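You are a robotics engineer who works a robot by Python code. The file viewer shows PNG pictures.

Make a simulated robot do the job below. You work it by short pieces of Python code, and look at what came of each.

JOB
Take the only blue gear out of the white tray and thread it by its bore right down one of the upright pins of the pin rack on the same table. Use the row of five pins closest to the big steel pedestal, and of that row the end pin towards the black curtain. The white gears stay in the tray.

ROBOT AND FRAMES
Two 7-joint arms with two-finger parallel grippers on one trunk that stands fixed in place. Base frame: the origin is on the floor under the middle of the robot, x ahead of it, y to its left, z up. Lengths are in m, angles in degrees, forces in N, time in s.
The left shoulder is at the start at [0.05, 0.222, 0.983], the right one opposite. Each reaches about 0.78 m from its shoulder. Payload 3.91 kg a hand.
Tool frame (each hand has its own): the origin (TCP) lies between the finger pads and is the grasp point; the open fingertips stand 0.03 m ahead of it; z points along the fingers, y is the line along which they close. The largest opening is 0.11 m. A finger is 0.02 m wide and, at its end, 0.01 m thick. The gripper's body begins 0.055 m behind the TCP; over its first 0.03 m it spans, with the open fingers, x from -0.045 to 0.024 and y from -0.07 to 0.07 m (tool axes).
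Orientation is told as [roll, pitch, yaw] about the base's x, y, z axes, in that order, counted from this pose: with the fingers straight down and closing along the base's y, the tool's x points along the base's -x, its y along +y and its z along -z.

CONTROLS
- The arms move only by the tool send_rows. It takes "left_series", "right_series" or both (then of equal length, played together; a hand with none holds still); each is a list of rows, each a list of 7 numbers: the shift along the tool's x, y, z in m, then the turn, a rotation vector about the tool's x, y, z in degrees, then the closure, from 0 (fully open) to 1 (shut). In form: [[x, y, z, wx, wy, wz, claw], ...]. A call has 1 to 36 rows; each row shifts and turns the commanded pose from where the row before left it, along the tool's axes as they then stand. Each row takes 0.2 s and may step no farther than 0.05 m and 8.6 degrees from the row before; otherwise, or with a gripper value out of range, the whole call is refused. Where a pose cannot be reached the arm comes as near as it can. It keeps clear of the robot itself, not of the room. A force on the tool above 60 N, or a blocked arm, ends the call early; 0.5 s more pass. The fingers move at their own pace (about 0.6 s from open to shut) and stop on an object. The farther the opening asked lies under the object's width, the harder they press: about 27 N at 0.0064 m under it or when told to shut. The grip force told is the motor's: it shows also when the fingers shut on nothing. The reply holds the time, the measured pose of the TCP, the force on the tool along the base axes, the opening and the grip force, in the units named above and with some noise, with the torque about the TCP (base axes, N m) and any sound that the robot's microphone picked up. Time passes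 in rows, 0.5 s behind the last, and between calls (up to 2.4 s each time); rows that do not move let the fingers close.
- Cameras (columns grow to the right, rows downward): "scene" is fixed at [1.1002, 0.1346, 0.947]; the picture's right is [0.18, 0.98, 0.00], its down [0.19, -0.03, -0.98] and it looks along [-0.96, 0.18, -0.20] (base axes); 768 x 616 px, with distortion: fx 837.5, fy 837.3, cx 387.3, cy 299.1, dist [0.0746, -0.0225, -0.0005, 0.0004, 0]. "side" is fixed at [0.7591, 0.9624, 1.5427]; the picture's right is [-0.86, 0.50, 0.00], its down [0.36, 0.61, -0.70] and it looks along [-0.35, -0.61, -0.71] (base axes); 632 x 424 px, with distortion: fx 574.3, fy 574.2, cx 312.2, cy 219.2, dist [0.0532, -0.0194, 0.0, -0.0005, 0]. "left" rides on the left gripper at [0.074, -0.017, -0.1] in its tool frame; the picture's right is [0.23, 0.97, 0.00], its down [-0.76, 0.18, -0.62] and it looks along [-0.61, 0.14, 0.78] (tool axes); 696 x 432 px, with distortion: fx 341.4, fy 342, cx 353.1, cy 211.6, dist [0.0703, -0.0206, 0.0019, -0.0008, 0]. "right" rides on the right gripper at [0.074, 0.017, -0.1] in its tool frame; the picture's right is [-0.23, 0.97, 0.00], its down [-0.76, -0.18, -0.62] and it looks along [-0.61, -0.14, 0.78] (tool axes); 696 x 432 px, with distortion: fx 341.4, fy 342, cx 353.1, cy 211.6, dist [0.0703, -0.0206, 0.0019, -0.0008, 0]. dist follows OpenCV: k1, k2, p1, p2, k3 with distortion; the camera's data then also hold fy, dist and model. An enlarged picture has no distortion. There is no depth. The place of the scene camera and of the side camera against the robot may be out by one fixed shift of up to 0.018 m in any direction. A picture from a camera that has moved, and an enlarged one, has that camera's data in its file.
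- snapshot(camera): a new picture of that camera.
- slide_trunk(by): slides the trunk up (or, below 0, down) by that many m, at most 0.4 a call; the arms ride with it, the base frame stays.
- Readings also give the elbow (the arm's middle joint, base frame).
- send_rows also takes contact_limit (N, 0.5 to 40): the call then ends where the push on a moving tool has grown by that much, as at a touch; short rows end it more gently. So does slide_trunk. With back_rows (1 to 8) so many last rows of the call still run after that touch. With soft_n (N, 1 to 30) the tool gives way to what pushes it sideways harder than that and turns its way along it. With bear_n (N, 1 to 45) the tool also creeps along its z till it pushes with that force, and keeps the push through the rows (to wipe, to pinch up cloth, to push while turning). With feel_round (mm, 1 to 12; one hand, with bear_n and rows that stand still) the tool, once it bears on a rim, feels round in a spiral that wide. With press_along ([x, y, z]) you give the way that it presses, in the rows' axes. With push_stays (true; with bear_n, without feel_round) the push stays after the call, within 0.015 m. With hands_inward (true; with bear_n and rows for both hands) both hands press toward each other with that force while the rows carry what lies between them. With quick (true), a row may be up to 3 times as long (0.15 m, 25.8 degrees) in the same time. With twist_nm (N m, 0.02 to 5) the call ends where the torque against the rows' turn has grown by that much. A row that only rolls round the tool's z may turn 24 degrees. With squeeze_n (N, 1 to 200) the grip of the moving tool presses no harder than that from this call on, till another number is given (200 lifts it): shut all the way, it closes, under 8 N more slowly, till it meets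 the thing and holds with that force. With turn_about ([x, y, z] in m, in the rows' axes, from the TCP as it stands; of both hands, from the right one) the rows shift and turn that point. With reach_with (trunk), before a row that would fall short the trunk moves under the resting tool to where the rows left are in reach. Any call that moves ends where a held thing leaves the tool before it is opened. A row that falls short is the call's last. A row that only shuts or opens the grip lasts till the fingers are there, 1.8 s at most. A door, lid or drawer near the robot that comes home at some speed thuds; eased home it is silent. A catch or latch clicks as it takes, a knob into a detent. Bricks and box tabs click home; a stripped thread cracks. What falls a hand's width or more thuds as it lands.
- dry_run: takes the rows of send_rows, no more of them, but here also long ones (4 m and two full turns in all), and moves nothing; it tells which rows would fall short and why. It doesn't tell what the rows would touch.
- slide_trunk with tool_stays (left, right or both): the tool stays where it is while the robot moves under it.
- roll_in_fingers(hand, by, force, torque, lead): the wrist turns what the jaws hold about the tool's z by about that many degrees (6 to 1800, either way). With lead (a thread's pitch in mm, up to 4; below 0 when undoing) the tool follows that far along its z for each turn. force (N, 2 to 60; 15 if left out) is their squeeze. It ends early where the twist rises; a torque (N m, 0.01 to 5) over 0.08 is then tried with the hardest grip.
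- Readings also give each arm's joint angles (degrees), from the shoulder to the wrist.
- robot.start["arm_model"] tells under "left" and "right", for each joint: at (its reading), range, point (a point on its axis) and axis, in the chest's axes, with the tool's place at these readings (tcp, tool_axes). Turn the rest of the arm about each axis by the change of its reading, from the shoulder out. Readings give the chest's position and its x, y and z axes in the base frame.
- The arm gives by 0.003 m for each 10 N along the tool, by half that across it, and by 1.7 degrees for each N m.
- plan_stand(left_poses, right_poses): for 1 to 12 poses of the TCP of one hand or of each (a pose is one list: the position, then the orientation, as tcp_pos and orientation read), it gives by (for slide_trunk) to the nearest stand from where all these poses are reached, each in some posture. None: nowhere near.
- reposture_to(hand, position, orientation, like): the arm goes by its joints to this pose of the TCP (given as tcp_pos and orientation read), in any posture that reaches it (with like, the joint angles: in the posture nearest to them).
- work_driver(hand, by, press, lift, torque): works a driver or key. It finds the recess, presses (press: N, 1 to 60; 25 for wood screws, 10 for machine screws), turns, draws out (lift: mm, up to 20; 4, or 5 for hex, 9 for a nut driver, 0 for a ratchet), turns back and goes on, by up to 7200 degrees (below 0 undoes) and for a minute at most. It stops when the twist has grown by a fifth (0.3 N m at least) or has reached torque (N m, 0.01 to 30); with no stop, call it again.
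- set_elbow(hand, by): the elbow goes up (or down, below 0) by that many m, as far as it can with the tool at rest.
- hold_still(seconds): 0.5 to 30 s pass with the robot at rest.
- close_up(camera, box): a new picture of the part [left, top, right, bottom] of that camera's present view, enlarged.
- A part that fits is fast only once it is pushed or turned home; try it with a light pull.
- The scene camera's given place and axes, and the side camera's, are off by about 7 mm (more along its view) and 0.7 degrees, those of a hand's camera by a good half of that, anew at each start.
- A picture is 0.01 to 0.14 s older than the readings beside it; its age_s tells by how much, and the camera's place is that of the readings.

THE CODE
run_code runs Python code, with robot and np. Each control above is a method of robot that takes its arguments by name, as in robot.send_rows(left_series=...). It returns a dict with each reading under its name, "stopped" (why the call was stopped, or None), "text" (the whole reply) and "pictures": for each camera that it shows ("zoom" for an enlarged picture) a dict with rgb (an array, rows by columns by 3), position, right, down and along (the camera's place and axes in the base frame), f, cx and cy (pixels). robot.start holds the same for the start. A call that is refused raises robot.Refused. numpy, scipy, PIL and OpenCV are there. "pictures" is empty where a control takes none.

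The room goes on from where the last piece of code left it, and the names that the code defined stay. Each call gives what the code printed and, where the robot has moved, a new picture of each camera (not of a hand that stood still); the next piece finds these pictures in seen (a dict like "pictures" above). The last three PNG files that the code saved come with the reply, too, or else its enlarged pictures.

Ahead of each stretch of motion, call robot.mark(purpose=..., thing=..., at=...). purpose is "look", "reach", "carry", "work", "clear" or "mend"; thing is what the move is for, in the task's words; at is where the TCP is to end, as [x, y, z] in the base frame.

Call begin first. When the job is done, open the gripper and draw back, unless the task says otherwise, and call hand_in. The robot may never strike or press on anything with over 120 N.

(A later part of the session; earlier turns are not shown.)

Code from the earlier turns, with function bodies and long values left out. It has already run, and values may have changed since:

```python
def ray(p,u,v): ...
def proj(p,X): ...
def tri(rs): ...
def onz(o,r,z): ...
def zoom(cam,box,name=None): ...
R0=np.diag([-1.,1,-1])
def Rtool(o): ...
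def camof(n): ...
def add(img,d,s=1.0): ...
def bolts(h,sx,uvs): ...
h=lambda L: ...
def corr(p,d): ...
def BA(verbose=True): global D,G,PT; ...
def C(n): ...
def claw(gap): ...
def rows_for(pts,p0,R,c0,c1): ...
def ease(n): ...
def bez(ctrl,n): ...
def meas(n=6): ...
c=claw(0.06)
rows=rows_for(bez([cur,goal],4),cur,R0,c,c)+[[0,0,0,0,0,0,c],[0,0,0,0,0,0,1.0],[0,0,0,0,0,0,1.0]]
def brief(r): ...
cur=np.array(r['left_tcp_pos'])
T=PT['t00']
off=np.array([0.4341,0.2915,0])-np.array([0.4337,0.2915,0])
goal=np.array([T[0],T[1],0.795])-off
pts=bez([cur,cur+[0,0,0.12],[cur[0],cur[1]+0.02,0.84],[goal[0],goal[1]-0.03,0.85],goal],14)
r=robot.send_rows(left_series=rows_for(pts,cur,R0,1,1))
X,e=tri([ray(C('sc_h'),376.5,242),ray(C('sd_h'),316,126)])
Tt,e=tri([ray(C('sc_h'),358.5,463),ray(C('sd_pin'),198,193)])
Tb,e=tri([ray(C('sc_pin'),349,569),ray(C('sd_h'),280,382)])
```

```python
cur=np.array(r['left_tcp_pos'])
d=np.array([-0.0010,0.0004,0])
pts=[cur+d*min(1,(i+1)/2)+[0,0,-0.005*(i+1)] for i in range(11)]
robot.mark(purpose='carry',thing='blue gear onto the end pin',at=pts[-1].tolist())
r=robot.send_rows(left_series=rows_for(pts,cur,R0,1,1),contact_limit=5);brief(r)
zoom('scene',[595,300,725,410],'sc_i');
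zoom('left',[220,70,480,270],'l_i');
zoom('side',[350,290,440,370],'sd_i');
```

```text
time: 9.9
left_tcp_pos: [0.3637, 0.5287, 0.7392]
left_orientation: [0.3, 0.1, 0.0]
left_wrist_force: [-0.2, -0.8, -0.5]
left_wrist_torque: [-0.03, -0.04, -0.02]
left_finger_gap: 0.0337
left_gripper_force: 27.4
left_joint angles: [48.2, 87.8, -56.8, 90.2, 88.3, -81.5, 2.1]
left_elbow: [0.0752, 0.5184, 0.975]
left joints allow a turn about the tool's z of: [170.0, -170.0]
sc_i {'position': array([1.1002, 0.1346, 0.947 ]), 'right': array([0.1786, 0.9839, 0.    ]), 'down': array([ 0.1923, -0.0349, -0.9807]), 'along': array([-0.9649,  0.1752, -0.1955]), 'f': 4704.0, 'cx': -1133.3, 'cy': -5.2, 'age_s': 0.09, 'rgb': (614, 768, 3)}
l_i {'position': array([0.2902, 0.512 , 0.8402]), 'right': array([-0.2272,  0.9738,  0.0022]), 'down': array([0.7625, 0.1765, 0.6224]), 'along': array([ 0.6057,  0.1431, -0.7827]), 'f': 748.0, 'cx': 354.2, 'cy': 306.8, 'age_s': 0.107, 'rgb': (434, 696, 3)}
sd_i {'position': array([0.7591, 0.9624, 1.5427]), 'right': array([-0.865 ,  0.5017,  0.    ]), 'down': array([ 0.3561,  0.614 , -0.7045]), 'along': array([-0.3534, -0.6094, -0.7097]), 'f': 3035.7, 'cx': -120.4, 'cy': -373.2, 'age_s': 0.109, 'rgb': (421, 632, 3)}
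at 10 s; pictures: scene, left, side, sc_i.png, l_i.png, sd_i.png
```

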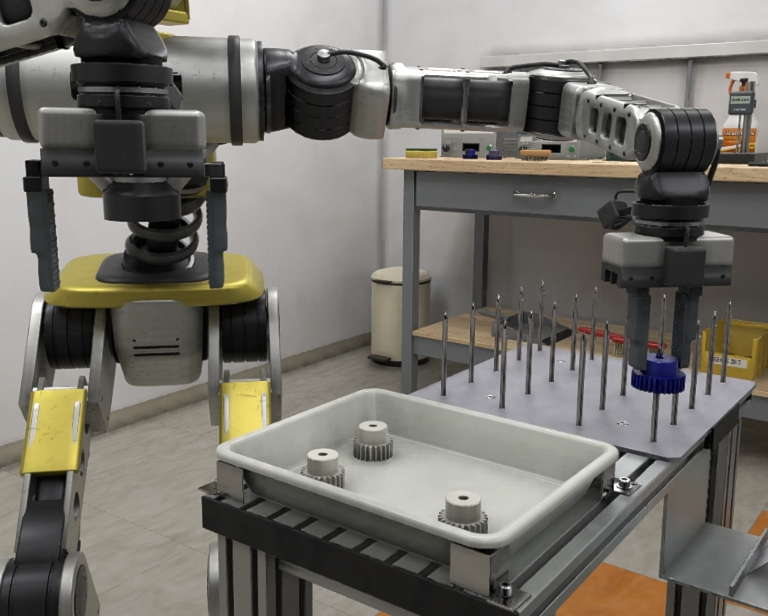

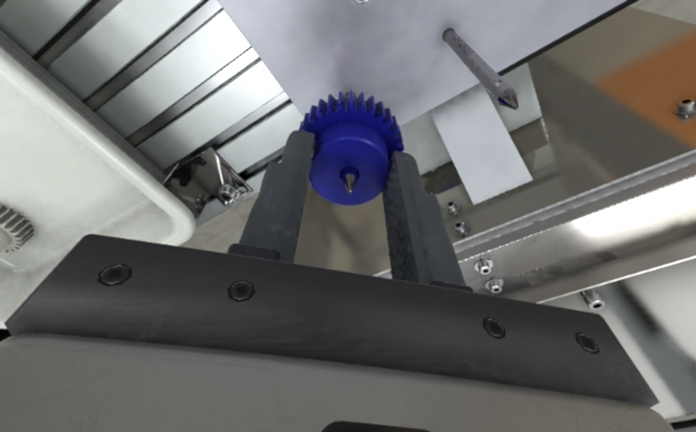

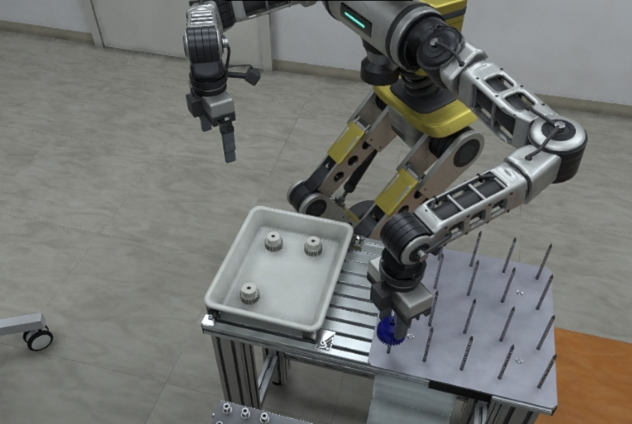

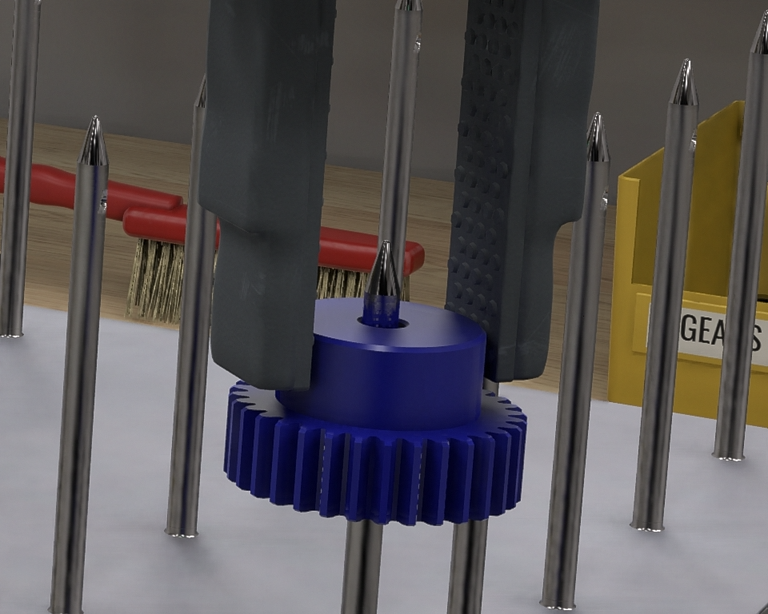

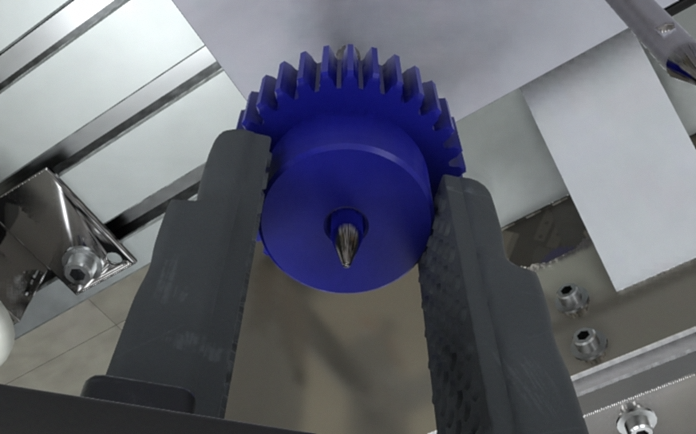

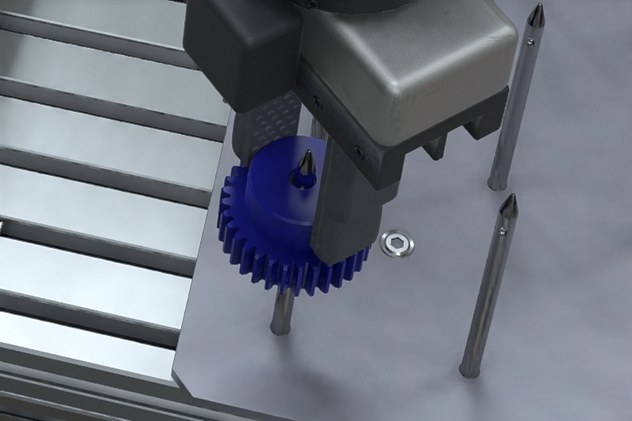

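```python
X,e=tri([ray(C('sc_i'),383,322),ray(C('sd_i'),303,178)]);print(X,e,'left to go',X[2]-0.03-Tb[2])
cur=np.array(r['left_tcp_pos'])
steps=[0.005]*10+[0.003,0.002,0.0012,0.001,0.001,0.0008]
pts=[cur+[0,0,-s] for s in np.cumsum(steps)]
robot.mark(purpose='carry',thing='blue gear down the end pin',at=pts[-1].tolist())
r=robot.send_rows(left_series=rows_for(pts,cur,R0,1,1),contact_limit=4);brief(r)
zoom('scene',[580,325,740,460],'sc_d');
zoom('scene',[612,395,698,460],'sc_d2');
```

```text
[0.365  0.5285 0.7184] [0.0001054829543888397, 0.00010548295438893446] left to go 0.05817611822489954
time: 13.4
left_tcp_pos: [0.3625, 0.5276, 0.6808]
left_orientation: [0.4, 0.1, 0.0]
left_wrist_force: [0.1, 0.7, 1.4]
left_wrist_torque: [0.0, 0.02, -0.02]
left_finger_gap: 0.0337
left_gripper_force: 27.5
left_joint angles: [43.0, 84.6, -60.2, 87.3, 86.4, -72.9, 2.1]
left_elbow: [0.0882, 0.5196, 0.9578]
left joints allow a turn about the tool's z of: [170.0, -170.0]
sc_d {'position': array([1.1002, 0.1346, 0.947 ]), 'right': array([0.1786, 0.9839, 0.    ]), 'down': array([ 0.1923, -0.0349, -0.9807]), 'along': array([-0.9649,  0.1752, -0.1955]), 'f': 3830.9, 'cx': -850.6, 'cy': -117.5, 'age_s': 0.078, 'rgb': (614, 768, 3)}
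sc_d2 {'position': array([1.1002, 0.1346, 0.947 ]), 'right': array([0.1786, 0.9839, 0.    ]), 'down': array([ 0.1923, -0.0349, -0.9807]), 'along': array([-0.9649,  0.1752, -0.1955]), 'f': 7615.8, 'cx': -2027.1, 'cy': -850.9, 'age_s': 0.078, 'rgb': (614, 768, 3)}
at 13 s; pictures: scene, left, side, sc_d.png, sc_d2.png
```

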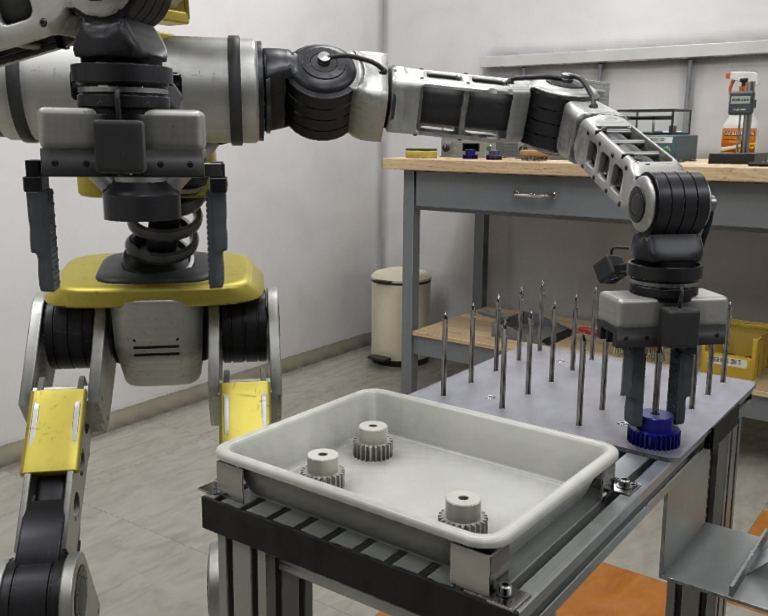

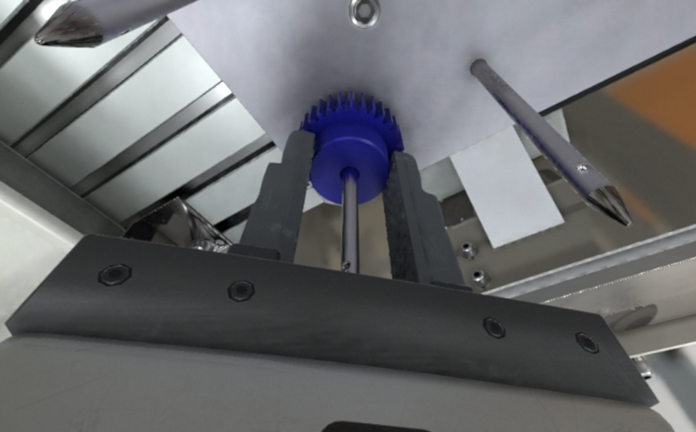

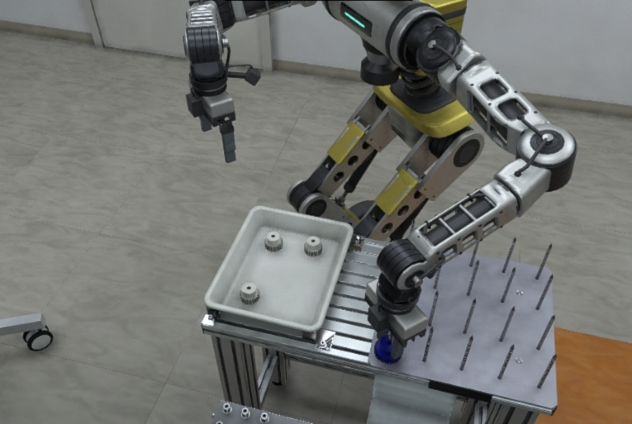

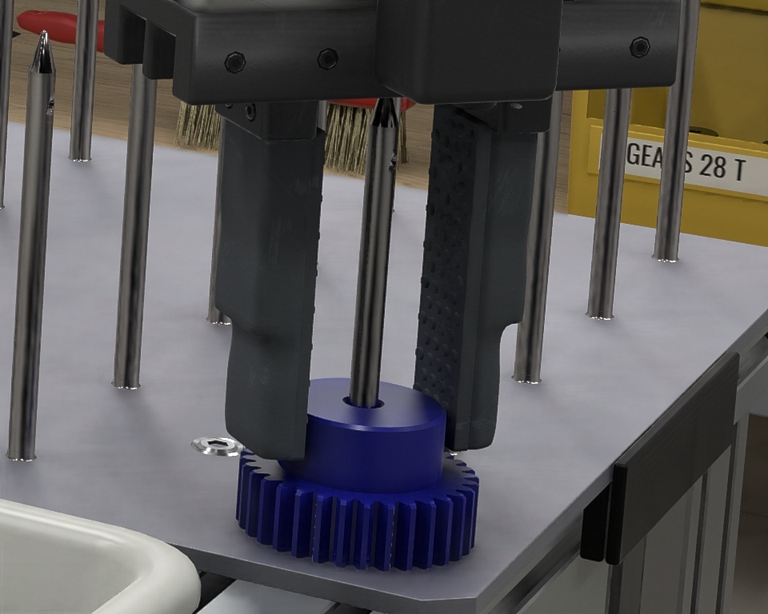

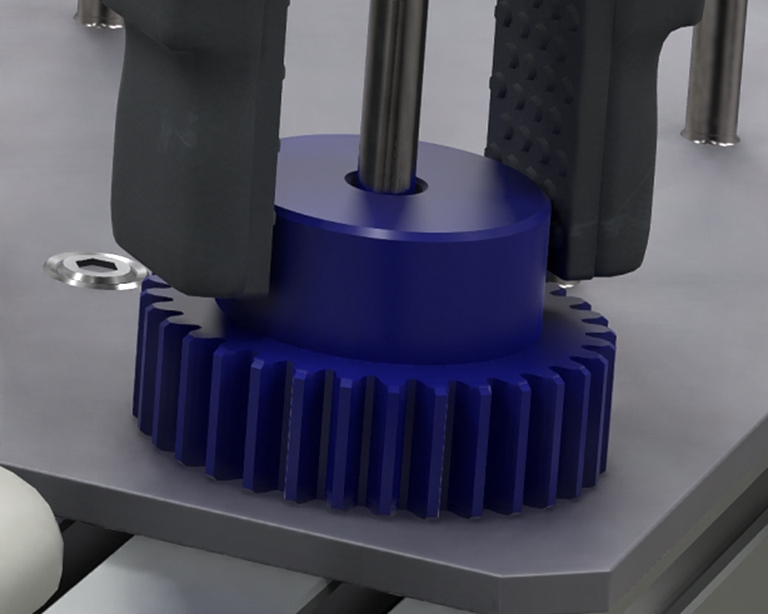

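```python
print('seated bore top would be at',proj(C('sc_d2'),Tb+[0,0,0.03]),'seen (386,182)')
cur=np.array(r['left_tcp_pos'])
goal=cur+[0,0,0.17]
robot.mark(purpose='clear',thing='blue gear',at=goal.tolist())
c=claw(0.055)
rows=[[0,0,0,0,0,0,c]]+rows_for(bez([cur,goal],9),cur,R0,c,c)
r=robot.send_rows(left_series=rows);brief(r)
zoom('scene',[580,325,740,460],'sc_e');
zoom('scene',[612,395,698,460],'sc_e2');
zoom('side',[200,190,570,424],'sd_e');
```

```text
seated bore top would be at [[389.627  182.6339]] seen (386,182)
time: 16.0
left_tcp_pos: [0.3638, 0.5285, 0.8515]
left_orientation: [0.4, 0.1, 0.0]
left_wrist_force: [0.7, 0.2, 0.1]
left_wrist_torque: [-0.01, 0.0, 0.0]
left_finger_gap: 0.0546
left_gripper_force: 0.2
left_joint angles: [56.9, 87.2, -44.8, 90.1, 88.2, -102.2, 2.1]
left_elbow: [0.079, 0.5189, 0.9794]
left joints allow a turn about the tool's z of: [170.0, -170.0]
sc_e {'position': array([1.1002, 0.1346, 0.947 ]), 'right': array([0.1786, 0.9839, 0.    ]), 'down': array([ 0.1923, -0.0349, -0.9807]), 'along': array([-0.9649,  0.1752, -0.1955]), 'f': 3830.9, 'cx': -850.6, 'cy': -117.5, 'age_s': 0.103, 'rgb': (614, 768, 3)}
sc_e2 {'position': array([1.1002, 0.1346, 0.947 ]), 'right': array([0.1786, 0.9839, 0.    ]), 'down': array([ 0.1923, -0.0349, -0.9807]), 'along': array([-0.9649,  0.1752, -0.1955]), 'f': 7615.8, 'cx': -2027.1, 'cy': -850.9, 'age_s': 0.103, 'rgb': (614, 768, 3)}
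sd_e {'position': array([0.7591, 0.9624, 1.5427]), 'right': array([-0.865 ,  0.5017,  0.    ]), 'down': array([ 0.3561,  0.614 , -0.7045]), 'along': array([-0.3534, -0.6094, -0.7097]), 'f': 988.1, 'cx': 192.5, 'cy': 60.7, 'age_s': 0.088, 'rgb': (421, 632, 3)}
at 16 s; pictures: scene, left, side, sc_e.png, sc_e2.png, sd_e.png
```

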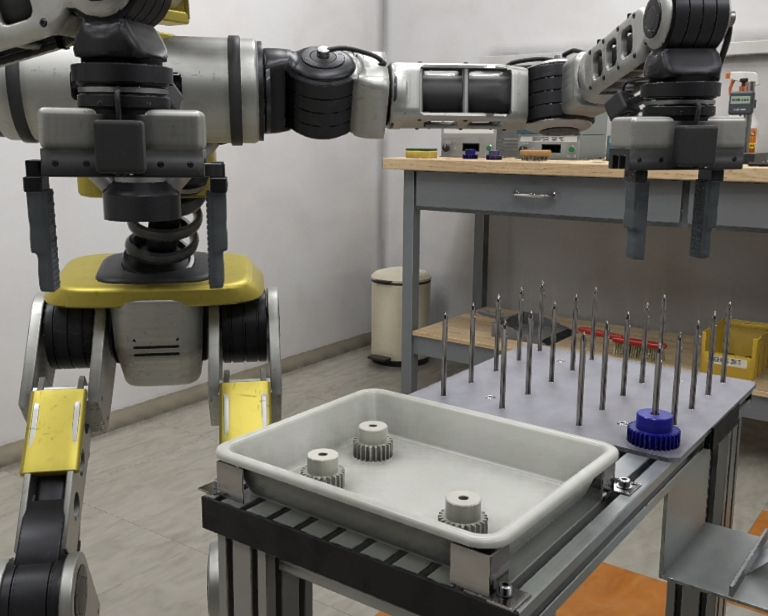

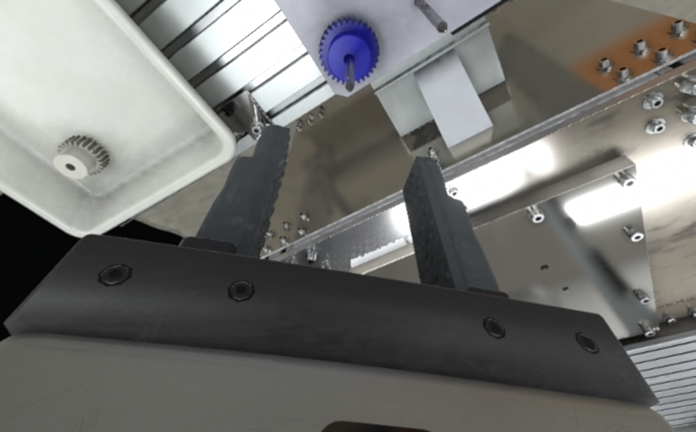

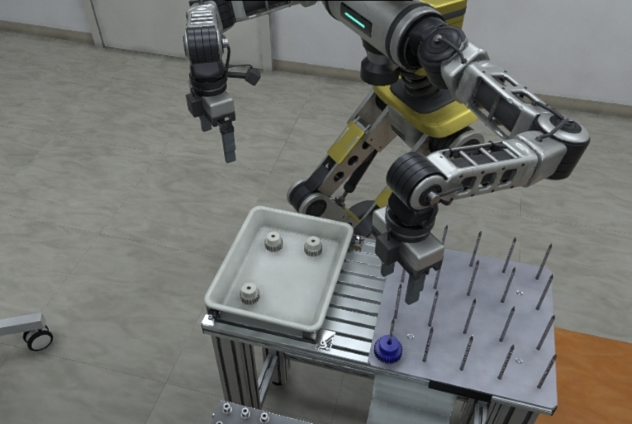

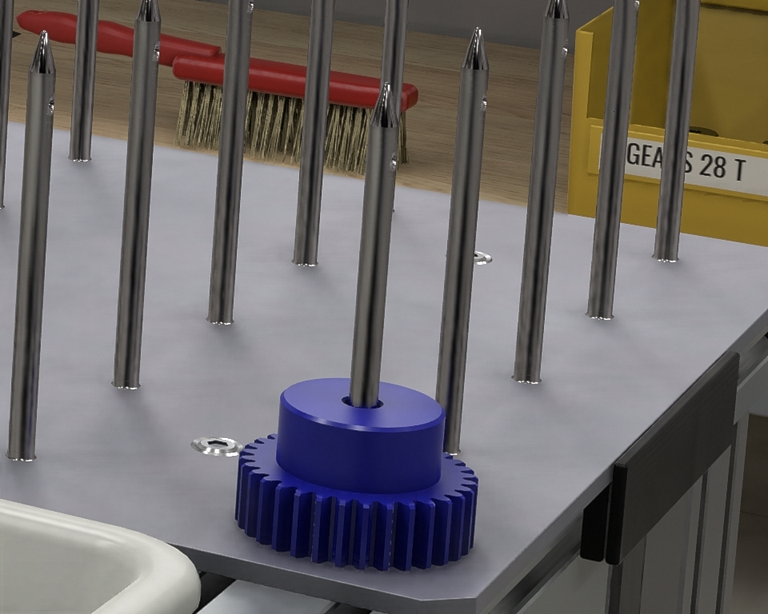

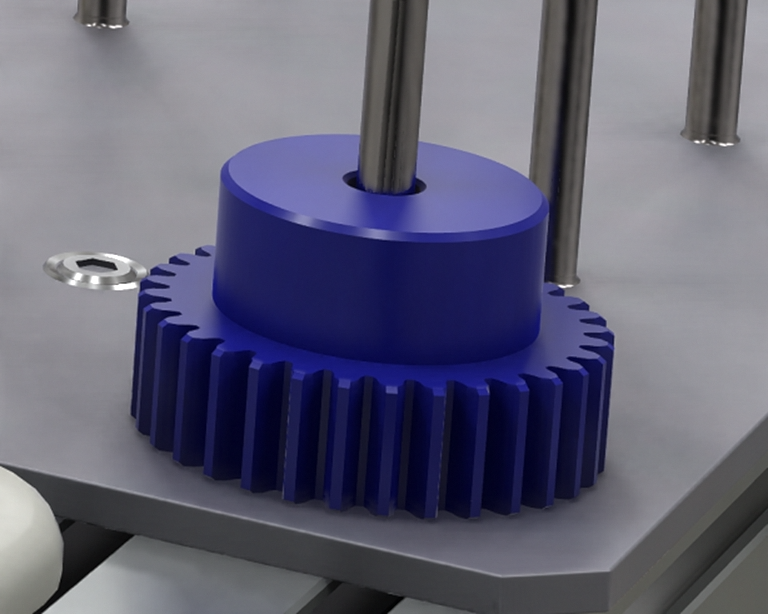

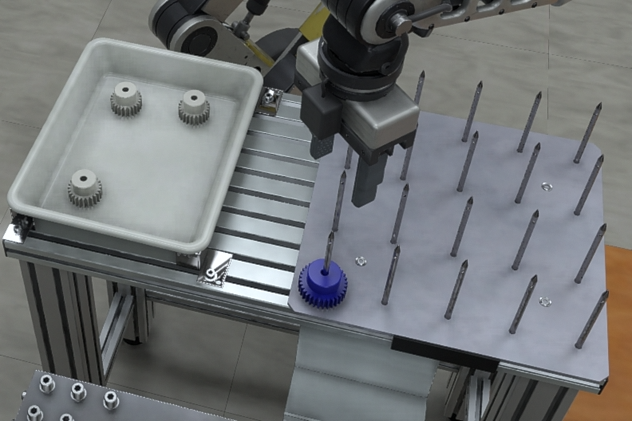

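Request:
hand_in()

```text
Handed in.
```

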